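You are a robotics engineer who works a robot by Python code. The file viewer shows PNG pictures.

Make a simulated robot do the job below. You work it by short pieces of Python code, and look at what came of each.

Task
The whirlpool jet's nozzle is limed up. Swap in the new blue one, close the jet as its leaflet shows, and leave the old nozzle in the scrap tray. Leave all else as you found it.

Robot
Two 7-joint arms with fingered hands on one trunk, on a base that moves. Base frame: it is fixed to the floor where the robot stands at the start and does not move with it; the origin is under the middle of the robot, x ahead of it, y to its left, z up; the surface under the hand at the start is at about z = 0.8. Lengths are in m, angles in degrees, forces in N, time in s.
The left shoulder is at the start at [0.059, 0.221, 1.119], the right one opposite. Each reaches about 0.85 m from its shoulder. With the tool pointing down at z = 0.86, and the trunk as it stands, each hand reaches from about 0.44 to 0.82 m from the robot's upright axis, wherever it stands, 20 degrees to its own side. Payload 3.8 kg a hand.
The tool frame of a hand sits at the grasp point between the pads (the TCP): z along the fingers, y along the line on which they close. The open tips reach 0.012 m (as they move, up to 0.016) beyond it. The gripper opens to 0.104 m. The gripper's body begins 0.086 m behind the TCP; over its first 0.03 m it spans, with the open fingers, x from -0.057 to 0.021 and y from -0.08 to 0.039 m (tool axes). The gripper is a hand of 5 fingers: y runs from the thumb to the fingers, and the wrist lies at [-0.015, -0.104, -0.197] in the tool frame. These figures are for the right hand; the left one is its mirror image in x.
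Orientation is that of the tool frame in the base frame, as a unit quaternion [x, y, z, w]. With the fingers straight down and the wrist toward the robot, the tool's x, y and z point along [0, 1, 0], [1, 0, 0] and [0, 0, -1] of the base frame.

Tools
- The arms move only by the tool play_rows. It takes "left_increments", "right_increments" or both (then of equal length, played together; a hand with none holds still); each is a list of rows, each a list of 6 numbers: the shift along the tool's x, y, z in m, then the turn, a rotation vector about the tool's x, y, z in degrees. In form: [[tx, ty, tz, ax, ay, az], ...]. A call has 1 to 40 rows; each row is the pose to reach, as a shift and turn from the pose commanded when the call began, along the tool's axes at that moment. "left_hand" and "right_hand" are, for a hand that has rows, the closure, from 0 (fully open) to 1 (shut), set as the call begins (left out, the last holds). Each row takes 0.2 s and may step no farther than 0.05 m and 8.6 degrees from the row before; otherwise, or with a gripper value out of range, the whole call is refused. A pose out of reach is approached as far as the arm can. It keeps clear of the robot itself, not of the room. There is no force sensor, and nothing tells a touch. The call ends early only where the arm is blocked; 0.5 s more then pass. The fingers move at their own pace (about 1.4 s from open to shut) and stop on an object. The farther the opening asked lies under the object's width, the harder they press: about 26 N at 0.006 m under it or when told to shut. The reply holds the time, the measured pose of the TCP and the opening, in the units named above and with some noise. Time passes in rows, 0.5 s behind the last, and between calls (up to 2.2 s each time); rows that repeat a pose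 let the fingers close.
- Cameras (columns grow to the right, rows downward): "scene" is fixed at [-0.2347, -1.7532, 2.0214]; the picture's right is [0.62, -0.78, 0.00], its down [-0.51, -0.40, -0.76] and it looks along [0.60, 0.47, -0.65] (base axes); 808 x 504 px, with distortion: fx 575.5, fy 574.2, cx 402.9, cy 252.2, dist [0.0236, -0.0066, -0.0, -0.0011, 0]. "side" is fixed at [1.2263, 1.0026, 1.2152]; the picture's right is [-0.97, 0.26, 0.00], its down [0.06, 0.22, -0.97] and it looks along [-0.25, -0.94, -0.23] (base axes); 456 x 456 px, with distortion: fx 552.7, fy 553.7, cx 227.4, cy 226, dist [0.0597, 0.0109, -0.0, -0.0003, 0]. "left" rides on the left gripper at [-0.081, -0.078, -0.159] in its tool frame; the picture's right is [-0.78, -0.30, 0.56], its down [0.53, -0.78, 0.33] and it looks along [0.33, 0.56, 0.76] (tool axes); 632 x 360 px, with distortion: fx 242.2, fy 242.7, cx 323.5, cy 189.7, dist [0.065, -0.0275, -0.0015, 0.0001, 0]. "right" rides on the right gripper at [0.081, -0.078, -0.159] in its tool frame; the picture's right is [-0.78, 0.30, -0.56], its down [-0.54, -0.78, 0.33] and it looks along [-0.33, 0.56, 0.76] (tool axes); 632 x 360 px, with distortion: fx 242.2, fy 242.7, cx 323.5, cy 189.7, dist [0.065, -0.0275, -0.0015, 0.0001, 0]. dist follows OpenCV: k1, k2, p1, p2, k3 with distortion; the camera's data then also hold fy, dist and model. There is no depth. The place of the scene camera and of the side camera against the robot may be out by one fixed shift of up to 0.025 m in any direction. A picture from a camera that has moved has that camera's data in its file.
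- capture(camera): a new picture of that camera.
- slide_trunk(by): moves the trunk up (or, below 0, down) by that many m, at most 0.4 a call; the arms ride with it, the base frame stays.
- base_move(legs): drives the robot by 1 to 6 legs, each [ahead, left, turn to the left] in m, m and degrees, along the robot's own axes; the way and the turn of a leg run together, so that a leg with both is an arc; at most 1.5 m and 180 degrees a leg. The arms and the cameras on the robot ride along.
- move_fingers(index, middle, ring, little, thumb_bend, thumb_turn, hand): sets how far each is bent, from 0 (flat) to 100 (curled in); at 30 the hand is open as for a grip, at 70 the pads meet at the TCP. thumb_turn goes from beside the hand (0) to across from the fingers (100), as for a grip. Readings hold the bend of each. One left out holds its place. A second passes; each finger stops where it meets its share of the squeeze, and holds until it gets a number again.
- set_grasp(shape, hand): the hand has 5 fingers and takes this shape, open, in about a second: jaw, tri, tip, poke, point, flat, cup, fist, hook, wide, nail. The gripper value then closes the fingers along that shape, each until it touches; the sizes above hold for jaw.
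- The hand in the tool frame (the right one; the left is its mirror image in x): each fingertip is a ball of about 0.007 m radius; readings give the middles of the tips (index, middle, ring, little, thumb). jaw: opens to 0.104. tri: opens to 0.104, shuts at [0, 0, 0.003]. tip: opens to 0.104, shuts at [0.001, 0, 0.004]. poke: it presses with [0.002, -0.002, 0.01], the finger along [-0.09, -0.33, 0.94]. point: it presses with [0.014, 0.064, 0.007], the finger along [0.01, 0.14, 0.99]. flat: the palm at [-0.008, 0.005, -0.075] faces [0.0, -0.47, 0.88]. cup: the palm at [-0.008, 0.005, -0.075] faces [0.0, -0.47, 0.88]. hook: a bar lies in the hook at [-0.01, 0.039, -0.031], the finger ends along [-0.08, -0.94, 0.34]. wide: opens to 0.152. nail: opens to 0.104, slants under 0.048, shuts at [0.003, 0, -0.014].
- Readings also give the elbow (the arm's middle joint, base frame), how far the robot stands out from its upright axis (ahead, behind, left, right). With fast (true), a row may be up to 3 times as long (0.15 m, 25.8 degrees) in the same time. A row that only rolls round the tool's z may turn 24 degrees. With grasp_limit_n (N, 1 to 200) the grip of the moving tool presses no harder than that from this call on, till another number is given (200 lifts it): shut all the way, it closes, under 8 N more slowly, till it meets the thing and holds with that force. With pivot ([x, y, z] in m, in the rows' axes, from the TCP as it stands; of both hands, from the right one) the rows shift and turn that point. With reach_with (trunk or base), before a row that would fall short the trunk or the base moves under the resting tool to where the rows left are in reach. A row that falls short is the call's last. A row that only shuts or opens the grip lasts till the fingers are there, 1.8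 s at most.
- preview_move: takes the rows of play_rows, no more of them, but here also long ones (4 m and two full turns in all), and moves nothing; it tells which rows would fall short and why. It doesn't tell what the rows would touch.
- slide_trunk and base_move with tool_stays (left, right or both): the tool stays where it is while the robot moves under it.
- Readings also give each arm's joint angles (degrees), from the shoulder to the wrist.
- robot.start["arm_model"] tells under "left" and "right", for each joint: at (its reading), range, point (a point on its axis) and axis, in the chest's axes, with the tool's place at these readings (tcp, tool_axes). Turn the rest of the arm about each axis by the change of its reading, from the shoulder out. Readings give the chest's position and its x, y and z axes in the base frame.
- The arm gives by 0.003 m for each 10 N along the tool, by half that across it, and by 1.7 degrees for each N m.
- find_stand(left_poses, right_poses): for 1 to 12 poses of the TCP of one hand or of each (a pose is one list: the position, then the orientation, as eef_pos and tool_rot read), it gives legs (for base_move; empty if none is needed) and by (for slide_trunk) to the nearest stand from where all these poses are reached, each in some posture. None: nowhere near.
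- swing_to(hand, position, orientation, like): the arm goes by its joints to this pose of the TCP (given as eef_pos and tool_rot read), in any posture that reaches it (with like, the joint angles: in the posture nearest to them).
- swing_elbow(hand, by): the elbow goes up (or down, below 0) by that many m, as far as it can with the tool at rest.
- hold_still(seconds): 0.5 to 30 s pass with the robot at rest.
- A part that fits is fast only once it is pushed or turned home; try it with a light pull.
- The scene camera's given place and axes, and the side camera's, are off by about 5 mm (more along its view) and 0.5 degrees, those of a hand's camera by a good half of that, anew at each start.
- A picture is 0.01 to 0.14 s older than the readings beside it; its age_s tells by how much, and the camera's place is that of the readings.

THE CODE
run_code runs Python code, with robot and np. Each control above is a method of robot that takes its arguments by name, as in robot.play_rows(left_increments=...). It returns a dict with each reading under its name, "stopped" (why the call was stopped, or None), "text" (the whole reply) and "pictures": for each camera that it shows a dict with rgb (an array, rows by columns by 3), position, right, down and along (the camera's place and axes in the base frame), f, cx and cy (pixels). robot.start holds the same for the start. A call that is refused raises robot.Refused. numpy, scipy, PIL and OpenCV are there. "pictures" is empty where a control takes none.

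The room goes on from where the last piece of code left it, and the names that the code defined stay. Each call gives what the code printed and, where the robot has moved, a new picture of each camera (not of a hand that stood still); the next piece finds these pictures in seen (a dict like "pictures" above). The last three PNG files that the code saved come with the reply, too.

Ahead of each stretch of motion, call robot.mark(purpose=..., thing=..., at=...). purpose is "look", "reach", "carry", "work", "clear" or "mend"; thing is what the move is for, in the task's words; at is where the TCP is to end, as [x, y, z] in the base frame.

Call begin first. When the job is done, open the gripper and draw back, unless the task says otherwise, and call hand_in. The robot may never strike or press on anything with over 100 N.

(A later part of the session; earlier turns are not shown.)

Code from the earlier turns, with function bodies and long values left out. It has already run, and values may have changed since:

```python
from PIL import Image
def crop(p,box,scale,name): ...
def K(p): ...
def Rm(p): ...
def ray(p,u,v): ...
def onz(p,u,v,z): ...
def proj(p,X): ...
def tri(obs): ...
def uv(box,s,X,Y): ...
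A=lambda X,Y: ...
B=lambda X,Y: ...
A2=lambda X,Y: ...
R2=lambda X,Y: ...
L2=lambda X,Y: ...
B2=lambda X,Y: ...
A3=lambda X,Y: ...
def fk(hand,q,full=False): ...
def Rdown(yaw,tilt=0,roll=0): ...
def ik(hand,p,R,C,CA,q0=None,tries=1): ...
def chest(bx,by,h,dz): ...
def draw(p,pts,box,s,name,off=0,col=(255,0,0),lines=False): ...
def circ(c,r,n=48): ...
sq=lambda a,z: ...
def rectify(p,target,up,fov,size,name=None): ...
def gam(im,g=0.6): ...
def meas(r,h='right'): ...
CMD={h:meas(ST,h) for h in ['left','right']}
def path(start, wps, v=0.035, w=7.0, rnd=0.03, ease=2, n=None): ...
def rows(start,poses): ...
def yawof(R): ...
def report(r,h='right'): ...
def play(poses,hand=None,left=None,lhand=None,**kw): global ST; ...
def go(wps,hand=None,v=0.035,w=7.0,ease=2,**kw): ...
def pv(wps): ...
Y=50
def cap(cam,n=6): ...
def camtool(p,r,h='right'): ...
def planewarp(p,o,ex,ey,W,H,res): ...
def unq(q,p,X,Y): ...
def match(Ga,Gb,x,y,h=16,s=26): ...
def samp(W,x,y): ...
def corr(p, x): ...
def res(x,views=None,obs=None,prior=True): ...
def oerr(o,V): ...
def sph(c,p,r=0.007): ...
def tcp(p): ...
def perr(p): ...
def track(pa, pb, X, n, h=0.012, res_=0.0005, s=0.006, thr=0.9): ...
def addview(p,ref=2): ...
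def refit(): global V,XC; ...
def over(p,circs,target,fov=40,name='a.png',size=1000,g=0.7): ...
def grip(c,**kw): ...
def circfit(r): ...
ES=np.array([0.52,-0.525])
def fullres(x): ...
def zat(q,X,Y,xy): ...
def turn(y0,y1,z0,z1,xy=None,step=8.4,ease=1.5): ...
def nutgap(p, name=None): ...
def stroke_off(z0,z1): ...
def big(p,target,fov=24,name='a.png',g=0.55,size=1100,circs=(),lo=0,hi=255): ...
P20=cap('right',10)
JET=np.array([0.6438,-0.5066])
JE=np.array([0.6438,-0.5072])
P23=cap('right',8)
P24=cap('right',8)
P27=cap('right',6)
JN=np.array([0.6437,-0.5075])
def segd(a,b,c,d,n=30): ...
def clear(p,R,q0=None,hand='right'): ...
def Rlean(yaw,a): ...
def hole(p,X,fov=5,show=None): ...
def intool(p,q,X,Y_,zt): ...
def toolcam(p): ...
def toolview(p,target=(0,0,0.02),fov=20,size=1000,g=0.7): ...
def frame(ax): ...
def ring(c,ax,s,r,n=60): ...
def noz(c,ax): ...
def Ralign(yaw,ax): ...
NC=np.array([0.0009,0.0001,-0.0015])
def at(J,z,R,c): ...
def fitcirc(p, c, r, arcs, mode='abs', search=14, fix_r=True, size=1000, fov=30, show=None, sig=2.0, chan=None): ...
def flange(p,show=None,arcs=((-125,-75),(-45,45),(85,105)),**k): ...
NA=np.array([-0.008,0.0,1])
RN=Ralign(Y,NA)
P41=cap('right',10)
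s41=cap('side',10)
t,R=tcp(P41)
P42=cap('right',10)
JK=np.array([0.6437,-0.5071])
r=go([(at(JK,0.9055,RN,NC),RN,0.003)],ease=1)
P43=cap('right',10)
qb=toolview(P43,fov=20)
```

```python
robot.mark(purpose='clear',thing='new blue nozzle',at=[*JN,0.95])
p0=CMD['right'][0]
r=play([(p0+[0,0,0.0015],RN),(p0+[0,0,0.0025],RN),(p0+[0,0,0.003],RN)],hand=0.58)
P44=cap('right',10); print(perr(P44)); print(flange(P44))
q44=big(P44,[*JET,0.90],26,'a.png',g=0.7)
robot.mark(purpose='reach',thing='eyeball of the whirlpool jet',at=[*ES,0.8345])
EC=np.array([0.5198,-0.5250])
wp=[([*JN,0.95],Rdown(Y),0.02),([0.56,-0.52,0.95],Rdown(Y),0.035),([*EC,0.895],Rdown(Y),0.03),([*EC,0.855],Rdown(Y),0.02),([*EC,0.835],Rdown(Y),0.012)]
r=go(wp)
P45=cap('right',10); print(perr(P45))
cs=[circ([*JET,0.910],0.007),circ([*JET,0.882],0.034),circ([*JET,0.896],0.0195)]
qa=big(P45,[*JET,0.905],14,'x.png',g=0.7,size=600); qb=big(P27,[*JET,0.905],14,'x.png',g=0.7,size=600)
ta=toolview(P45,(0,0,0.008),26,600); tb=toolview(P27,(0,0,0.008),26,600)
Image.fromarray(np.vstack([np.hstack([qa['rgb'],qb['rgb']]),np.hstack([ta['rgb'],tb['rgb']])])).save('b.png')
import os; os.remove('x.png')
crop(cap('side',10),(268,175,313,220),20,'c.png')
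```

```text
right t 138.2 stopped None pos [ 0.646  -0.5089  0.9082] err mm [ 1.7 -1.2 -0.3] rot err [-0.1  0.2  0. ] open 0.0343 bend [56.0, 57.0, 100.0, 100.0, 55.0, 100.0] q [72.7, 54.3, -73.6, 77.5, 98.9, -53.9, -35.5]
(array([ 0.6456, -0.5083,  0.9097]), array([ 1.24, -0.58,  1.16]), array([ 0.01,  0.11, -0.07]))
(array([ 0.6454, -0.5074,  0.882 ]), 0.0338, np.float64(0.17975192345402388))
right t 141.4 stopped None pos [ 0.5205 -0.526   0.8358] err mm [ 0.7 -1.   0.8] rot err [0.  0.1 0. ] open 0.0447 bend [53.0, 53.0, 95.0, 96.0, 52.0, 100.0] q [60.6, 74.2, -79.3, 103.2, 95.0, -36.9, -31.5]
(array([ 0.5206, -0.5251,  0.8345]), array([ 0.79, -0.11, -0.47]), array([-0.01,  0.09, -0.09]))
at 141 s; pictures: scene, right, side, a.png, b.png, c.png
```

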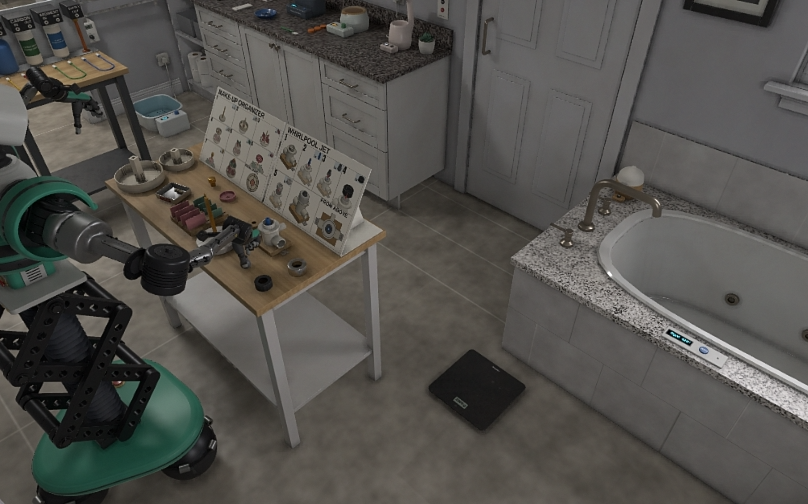

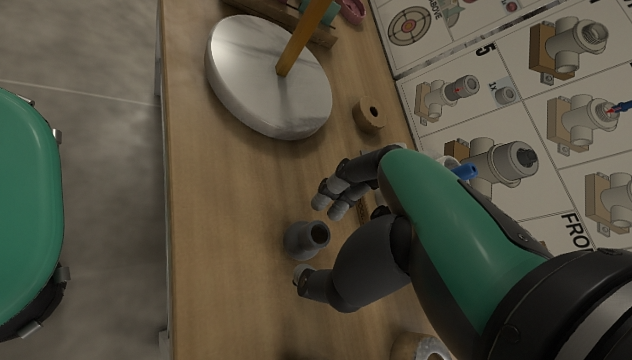

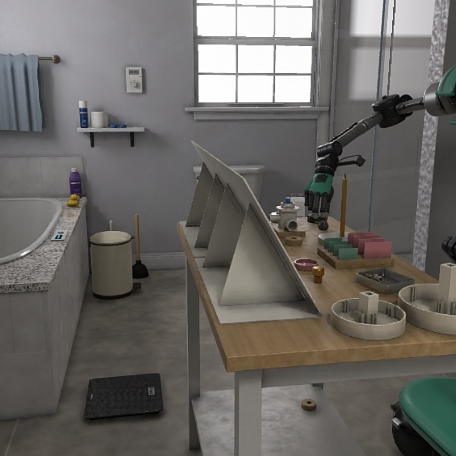

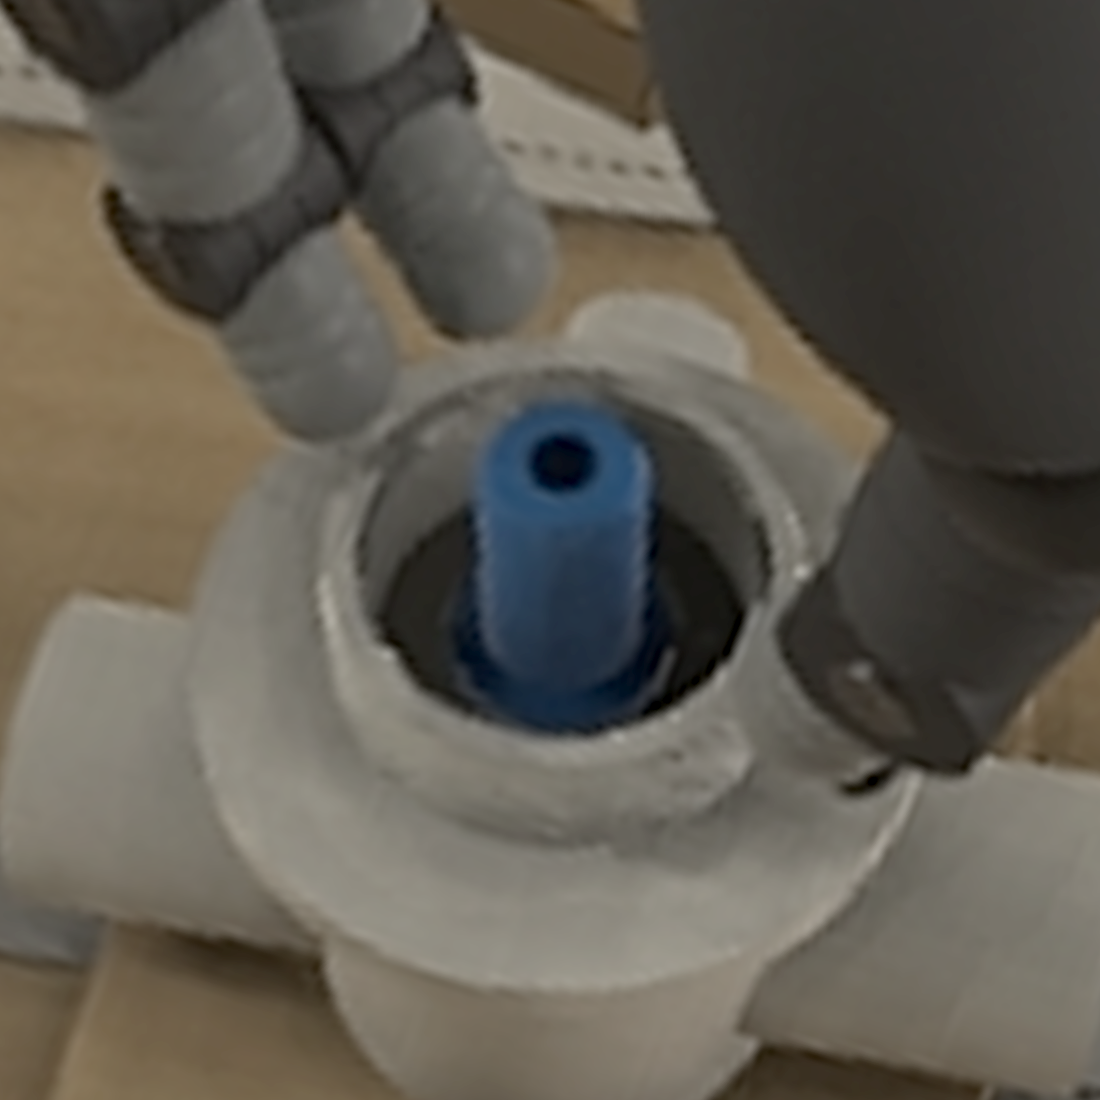

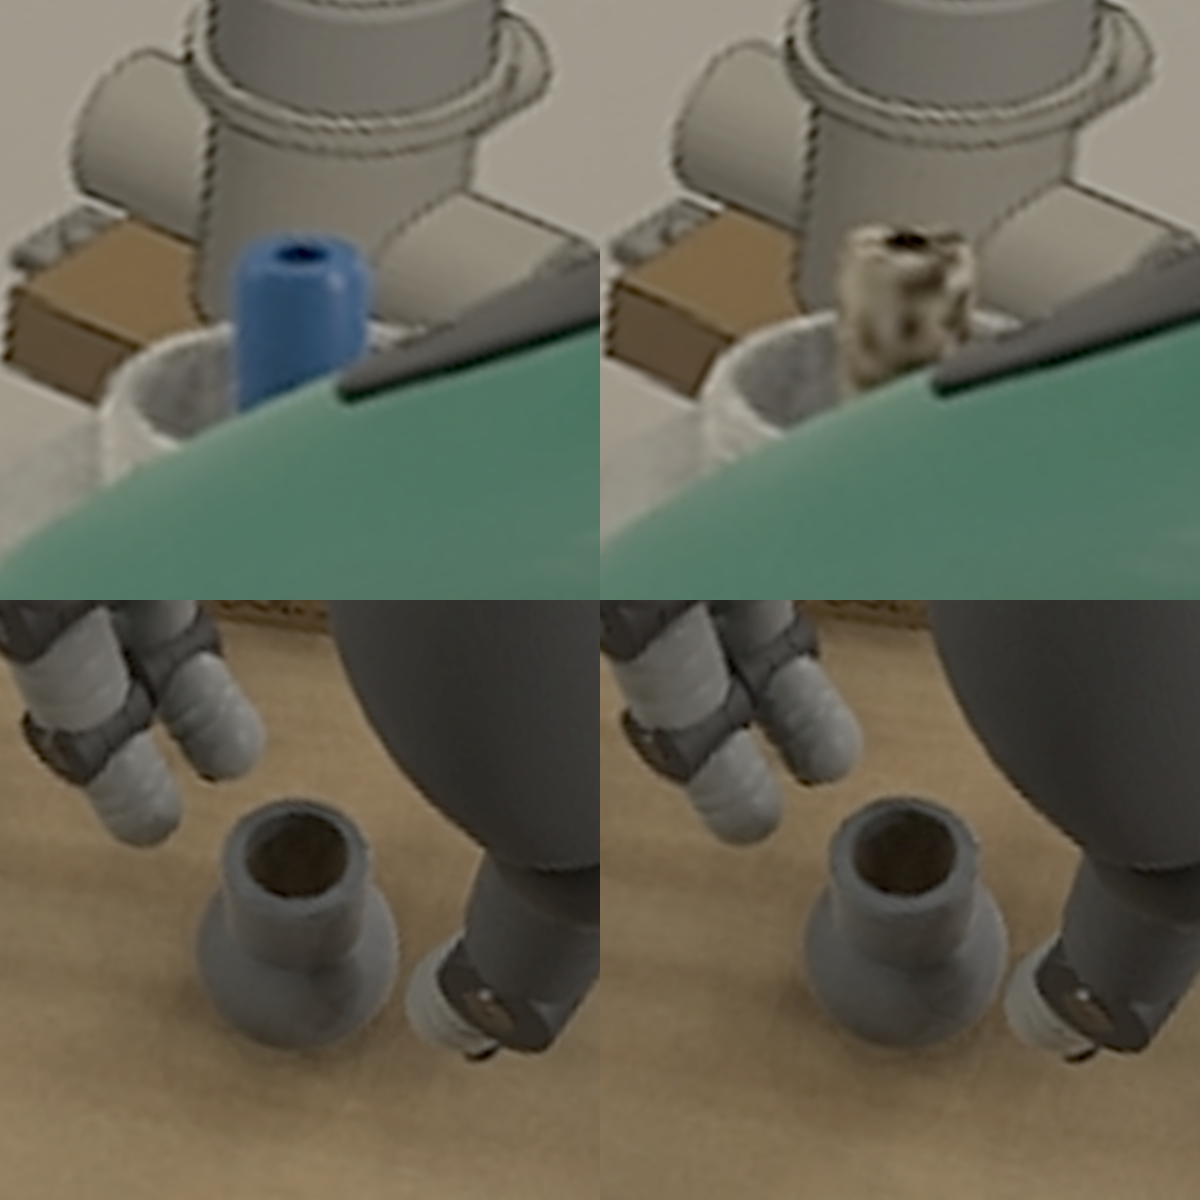

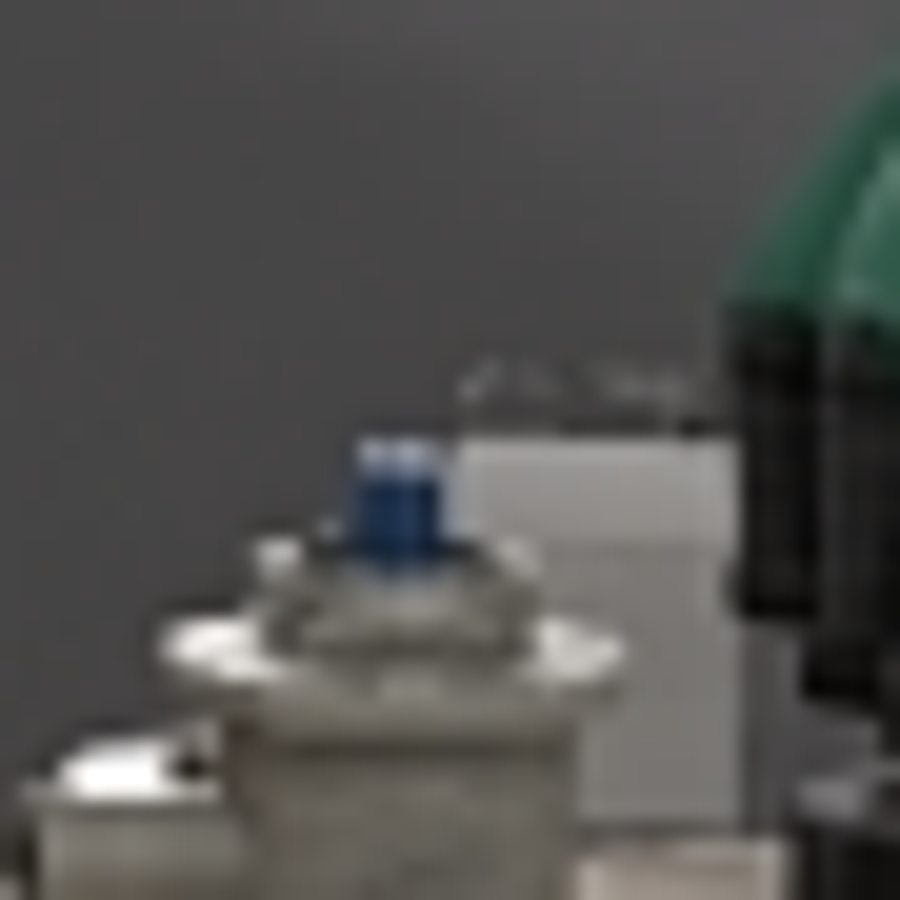

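```python
robot.mark(purpose='reach',thing='eyeball of the whirlpool jet',at=[*EC,0.835])
r=grip(1.0,grasp_limit_n=12); print(circfit(r))
P46=cap('right',6)
robot.mark(purpose='carry',thing='eyeball of the whirlpool jet',at=[*JE,0.9145])
JE=np.array([0.6436,-0.5072])
wp=[([*EC,0.89],Rdown(Y),0.022),([0.55,-0.52,0.965],Rdown(Y),0.035),([0.62,-0.51,0.972],Rdown(Y),0.035),([*JE,0.965],Rdown(Y),0.02),([*JE,0.95],Rdown(Y),0.012)]
r=go(wp); print(np.array(r['right_fingertips'])[[0,1,4]],circfit(r))
P47=cap('right',10); print(perr(P47)); print(flange(P47))
ts=[toolview(p,(0,0,0.012),16,600)['rgb'] for p in (P23,P24,P46,P47)]
for t_ in ts:
    for k in range(100,600,100): t_[k,::6]=(0,255,0); t_[::6,k]=(0,255,0)
Image.fromarray(np.vstack([np.hstack(ts[:2]),np.hstack(ts[2:])])).save('b.png')
q47=big(P47,[*JET,0.91],22,'a.png',g=0.7)
crop(cap('side',10),(268,175,313,220),20,'c.png')
```

```text
right t 143.3 stopped None pos [ 0.5208 -0.5246  0.8353] err mm [1.  0.4 0.3] rot err [0.  0.1 0. ] open 0.0149 bend [65.0, 67.0, 95.0, 96.0, 62.0, 100.0] q [60.7, 74.3, -79.2, 103.3, 95.0, -37.0, -31.5]
[[ 0.0095  0.014   0.0042]
 [-0.008   0.011   0.0046]
 [ 0.0006 -0.0184  0.0032]]
(array([ 0.0032, -0.0017]), np.float64(0.016911388706441106))
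right t 146.0 stopped None pos [ 0.6454 -0.5061  0.9487] err mm [ 1.8  1.1 -1.3] rot err [0.  0.1 0. ] open 0.0139 bend [65.0, 68.0, 100.0, 100.0, 63.0, 100.0] q [74.4, 55.1, -70.2, 80.2, 96.9, -58.5, -32.2]
[[ 0.0095  0.014   0.0042]
 [-0.0074  0.0101  0.004 ]
 [-0.0004 -0.017   0.0025]] (array([ 0.0041, -0.0014]), np.float64(0.01627670909160126))
(array([ 0.6449, -0.5056,  0.9507]), array([1.32, 1.62, 0.74]), array([0.05, 0.03, 0.05]))
(array([ 0.645 , -0.5066,  0.882 ]), 0.0338, np.float64(0.15015527472636916))
at 146 s; pictures: scene, right, side, b.png, a.png, c.png
```

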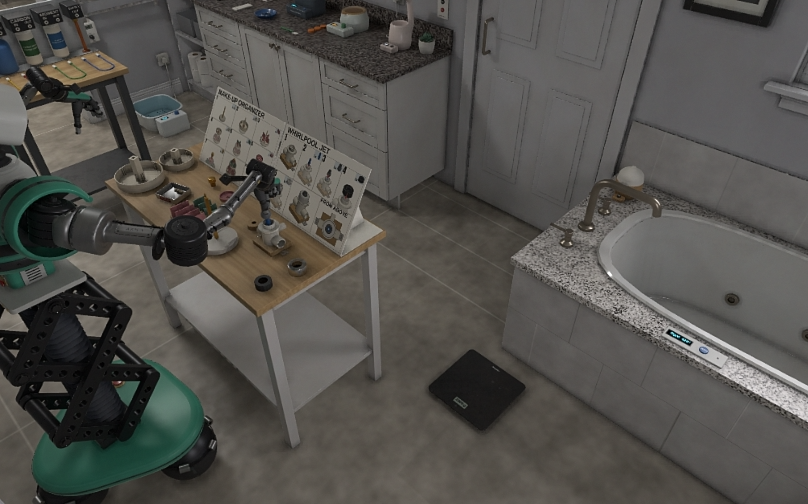

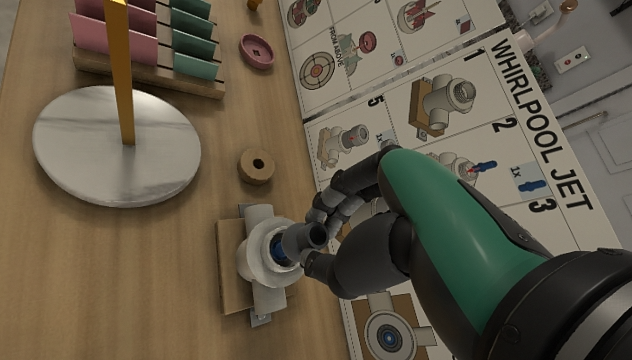

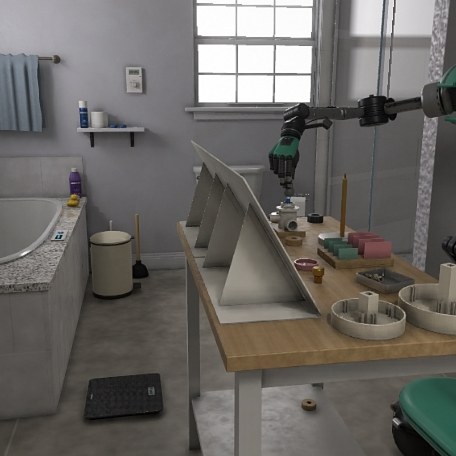

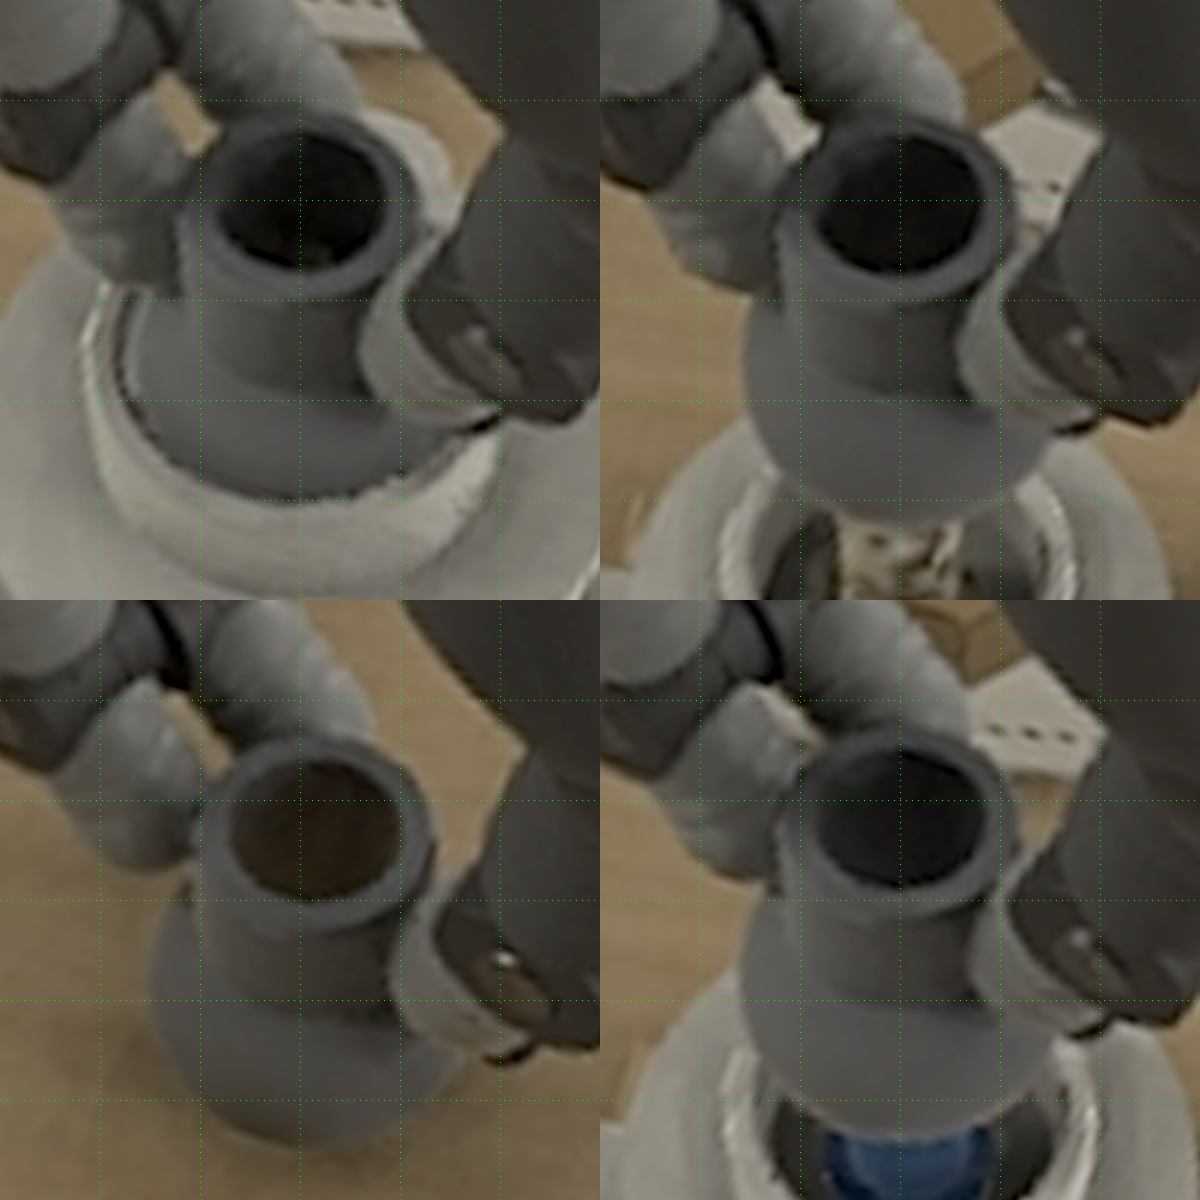

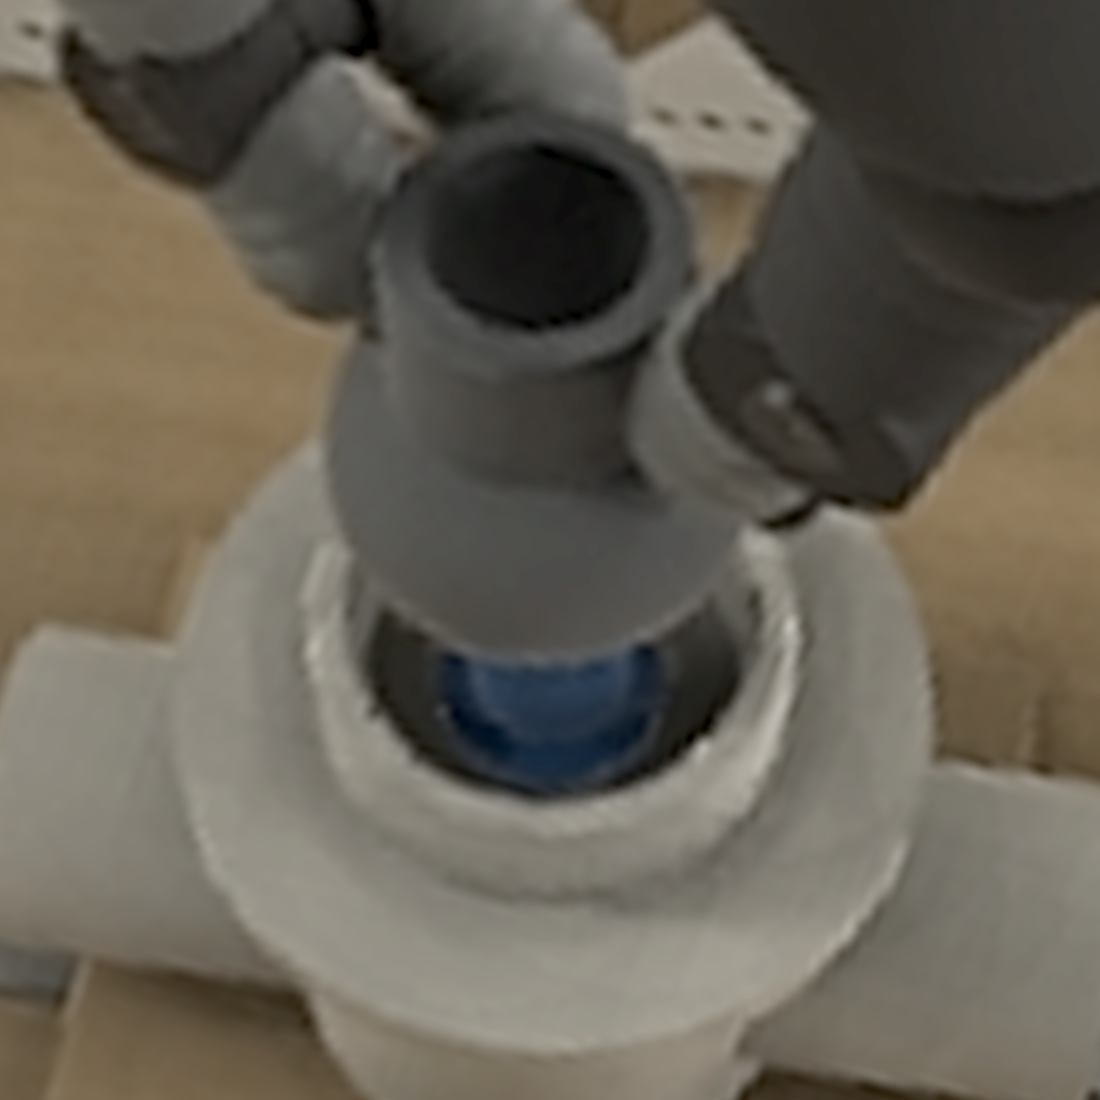

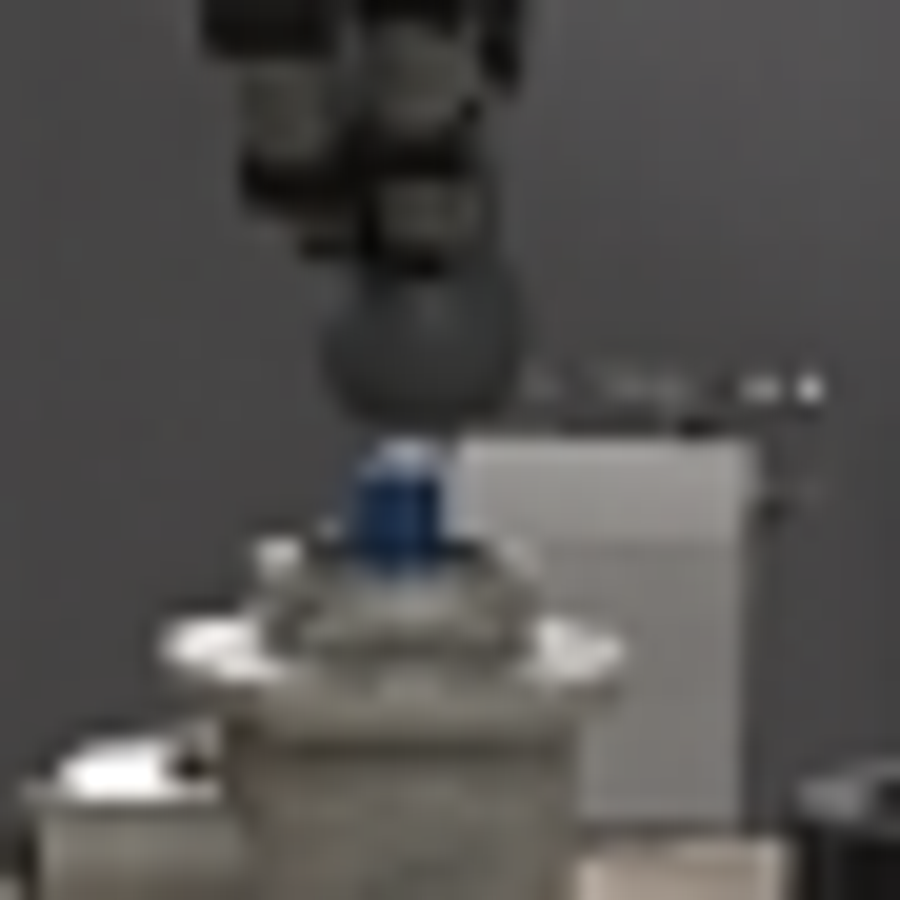

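```python
t,R=tcp(P47); print(onz(q47,538,236,t[2]+0.005))
JE=np.array([0.6458,-0.5083])
robot.mark(purpose='work',thing='eyeball of the whirlpool jet',at=[*JE,0.9135])
r=go([([*JE,0.946],Rdown(Y),0.004),([*JE,0.927],Rdown(Y),0.005)],ease=1); print(np.array(r['right_fingertips'])[[0,1,4]])
P48=cap('right',10); print(perr(P48)); print(flange(P48))
q48=big(P48,[*JET,0.905],22,'a.png',g=0.7)
crop(cap('side',10),(268,175,313,220),20,'c.png')
```

```text
[ 0.6426 -0.5059  0.9557]
right t 147.6 stopped None pos [ 0.6471 -0.5085  0.926 ] err mm [ 1.3 -0.2 -1. ] rot err [0.  0.1 0. ] open 0.0143 bend [65.0, 68.0, 100.0, 100.0, 63.0, 100.0] q [72.1, 54.2, -70.3, 78.2, 96.9, -56.5, -34.5]
[[ 0.0086  0.0132  0.0033]
 [-0.0082  0.0097  0.0038]
 [-0.0004 -0.017   0.0025]]
(array([ 0.6463, -0.5081,  0.9265]), array([ 0.45,  0.2 , -0.53]), array([-0.06,  0.06, -0.06]))
(array([ 0.6434, -0.5062,  0.882 ]), 0.0338, np.float64(0.1310340236043324))
at 148 s; pictures: scene, right, side, a.png, c.png
```

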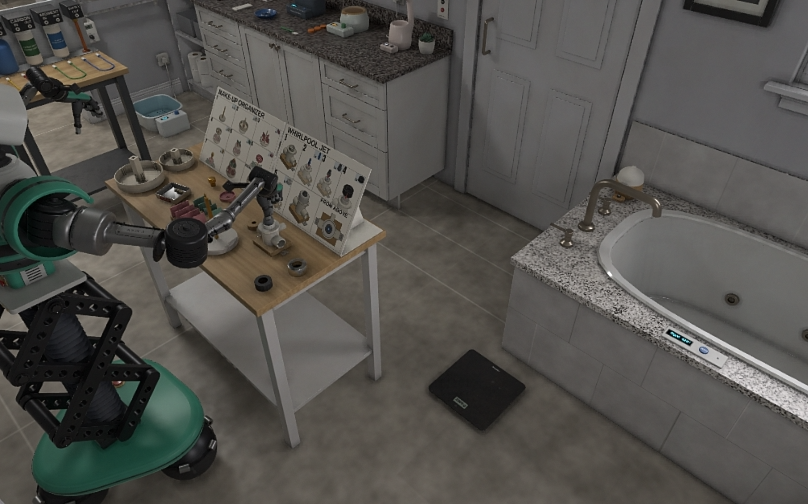

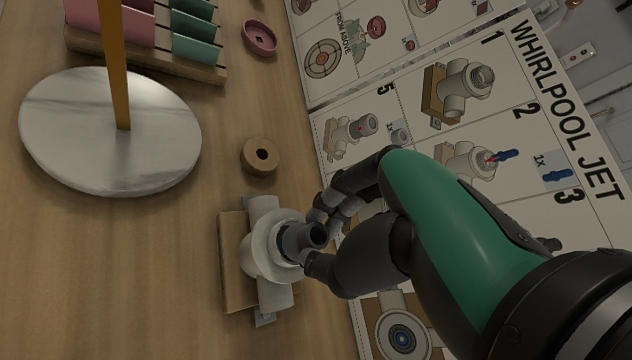

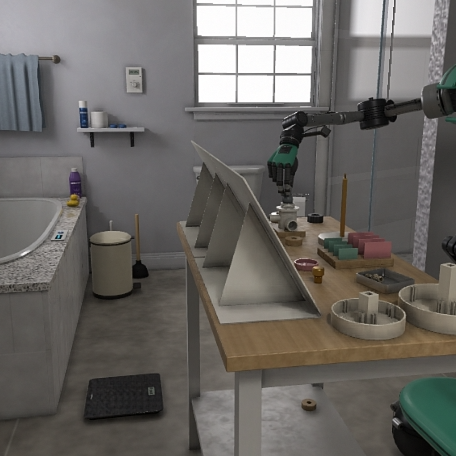

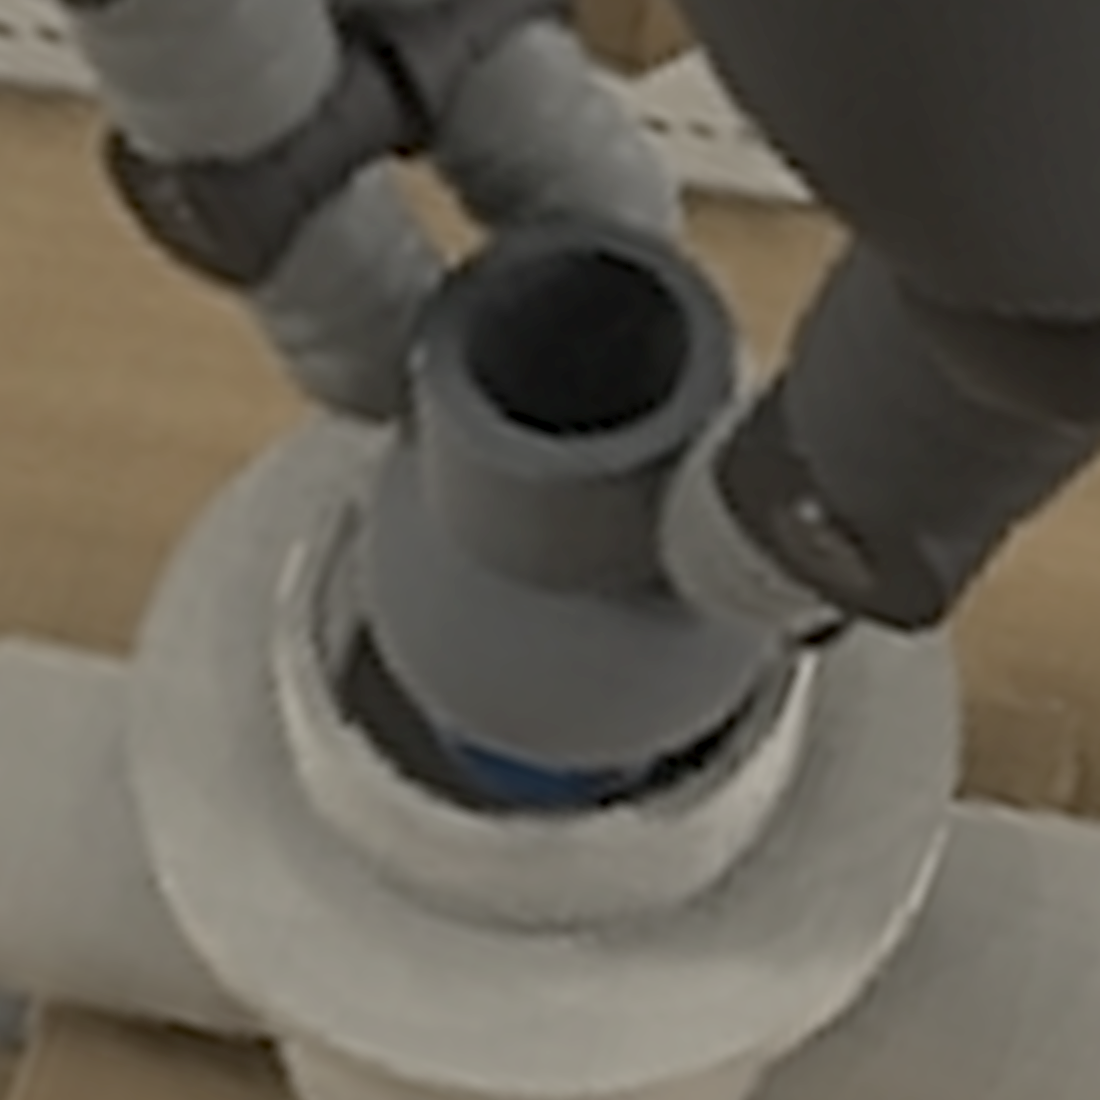

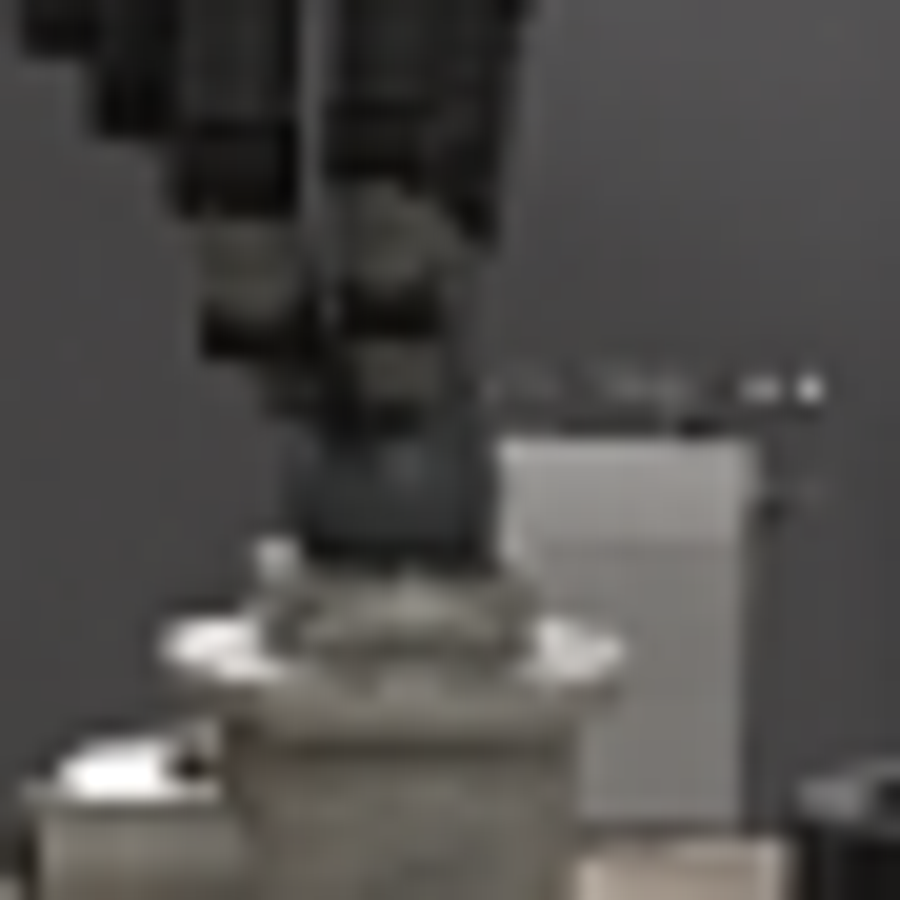

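```python
JE=np.array([0.6452,-0.5064])
r=go([([*JE,0.924],Rdown(Y),0.003),([*JE,0.9128],Rdown(Y),0.004)],ease=1); print(np.array(r['right_fingertips'])[[0,1,4]])
P49=cap('right',10); print(perr(P49)); print(flange(P49))
qa=big(P49,[*JET,0.90],24,'a.png',g=0.7,size=700); qb=big(P23,[*JET,0.90],24,'a.png',g=0.7,size=700)
Image.fromarray(np.hstack([qa['rgb'],qb['rgb']])).save('a.png')
crop(cap('side',10),(268,175,313,220),20,'c.png')
```

```text
right t 149.3 stopped None pos [ 0.647  -0.5068  0.9145] err mm [ 1.8 -0.4  1.7] rot err [0. 0. 0.] open 0.0148 bend [65.0, 68.0, 100.0, 100.0, 63.0, 100.0] q [70.9, 53.6, -70.3, 77.6, 96.5, -55.1, -34.9]
[[ 0.0095  0.0122  0.004 ]
 [-0.0094  0.0102  0.003 ]
 [-0.0014 -0.0171  0.0035]]
(array([ 0.6473, -0.5059,  0.9145]), array([2.05, 0.48, 1.67]), array([-0.01, -0.09,  0.01]))
(array([ 0.6444, -0.5068,  0.882 ]), 0.0338, np.float64(0.1574738618190588))
at 149 s; pictures: scene, right, side, a.png, c.png
```

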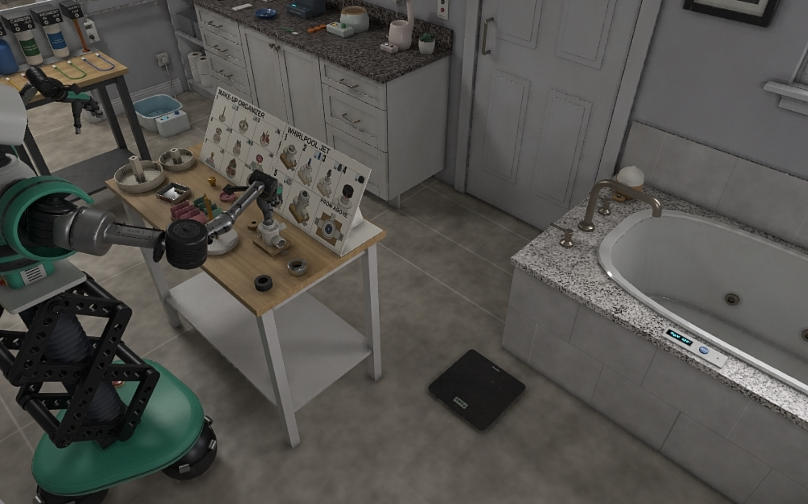

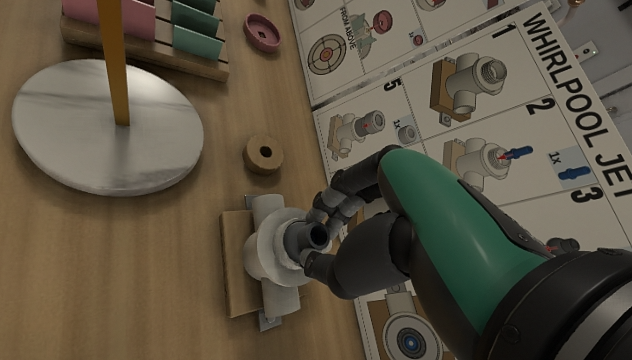

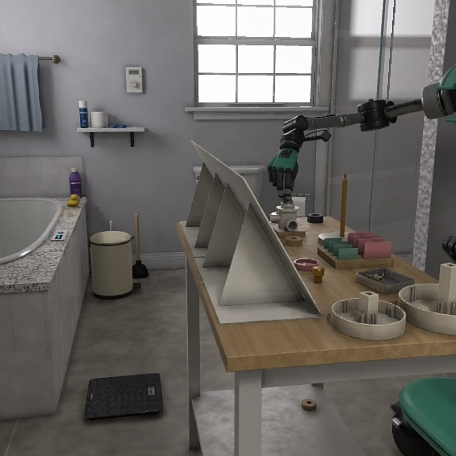

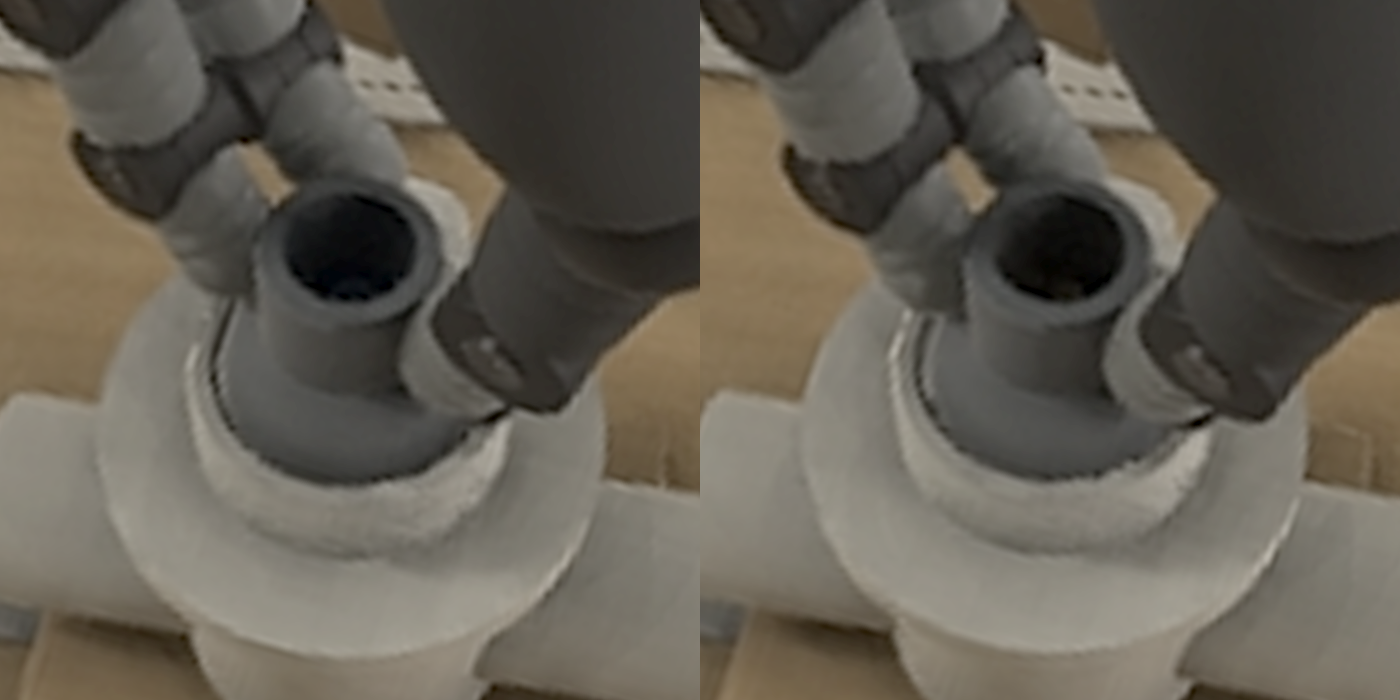

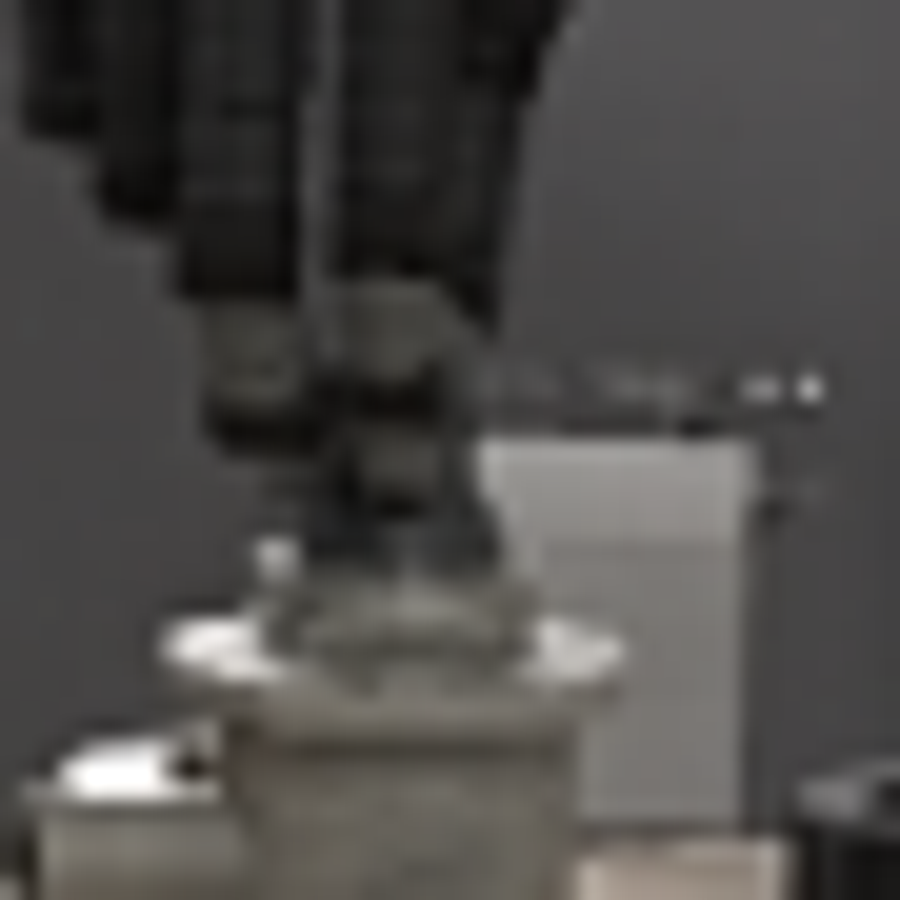

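```python
c,rr,e=fitcirc(P20,[0.497,-0.6365,0.824],0.0256,((-180,-70),(150,180)),mode='+',search=22,fix_r=False,show='b.png'); print(c,rr,e)
c2,rr2,e=fitcirc(P20,[0.497,-0.6365,0.824],0.0142,((-80,80),),mode='+',search=22,fix_r=False,chan=lambda im:im[...,2]); print(c2,rr2,e)
robot.mark(purpose='clear',thing='eyeball of the whirlpool jet',at=[*JE,0.95])
r=play([(np.array([*JE,0.914]),Rdown(Y)),(np.array([*JE,0.9145]),Rdown(Y)),(np.array([*JE,0.915]),Rdown(Y))],hand=0.25)
NCm=np.array([0.4968,-0.6365])
robot.mark(purpose='reach',thing='black nut of the whirlpool jet',at=[*NCm,0.8175])
wp=[([*JE,0.955],Rdown(Y),0.02),([0.56,-0.58,0.95],Rdown(Y),0.04),([*NCm,0.88],Rdown(Y),0.035),([*NCm,0.84],Rdown(Y),0.02),([*NCm,0.8178],Rdown(Y),0.012)]
r=go(wp)
P50=cap('right',10); print(perr(P50))
c,rr,e=fitcirc(P50,[0.497,-0.6365,0.824],0.0256,((-180,-70),(150,180)),mode='+',search=22,fix_r=False,show='a.png'); t,R=tcp(P50); print(c,rr,e,'in tool',R.T@(c-t))
cs=[circ([*JET,0.920],0.0105),circ([*JET,0.882],0.034)]
qa=big(P50,[*JET,0.895],20,'c.png',g=0.7,size=700); qb=big(P20,[*JET,0.895],20,'c.png',g=0.7,size=700)
Image.fromarray(np.hstack([qa['rgb'],qb['rgb']])).save('c.png')
```

```text
[ 0.4962 -0.6367  0.824 ] 0.025276796763009143 0.1292042044761313
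[ 0.4964 -0.6368  0.824 ] 0.01420987819599411 0.05315997297810748
right t 150.4 stopped None pos [ 0.6467 -0.507   0.9143] err mm [ 1.5 -0.6 -0.7] rot err [0.  0.1 0. ] open 0.0408 bend [53.0, 53.0, 99.0, 100.0, 55.0, 100.0] q [72.4, 54.0, -72.4, 77.8, 97.6, -54.6, -34.9]
right t 154.0 stopped None pos [ 0.4987 -0.6364  0.8173] err mm [ 1.9  0.1 -0.5] rot err [0.  0.1 0. ] open 0.079 bend [40.0, 40.0, 95.0, 96.0, 39.0, 99.0] q [51.0, 82.2, -73.1, 93.4, 118.2, -39.0, -61.2]
(array([ 0.4979, -0.6358,  0.8196]), array([1.08, 0.73, 1.78]), array([ 0.01,  0.01, -0.05]))
[ 0.497  -0.6356  0.824 ] 0.025528876796505198 0.11998969416120858 in tool [ 0.0008 -0.0005 -0.0044]
at 154 s; pictures: scene, right, side, b.png, a.png, c.png
```

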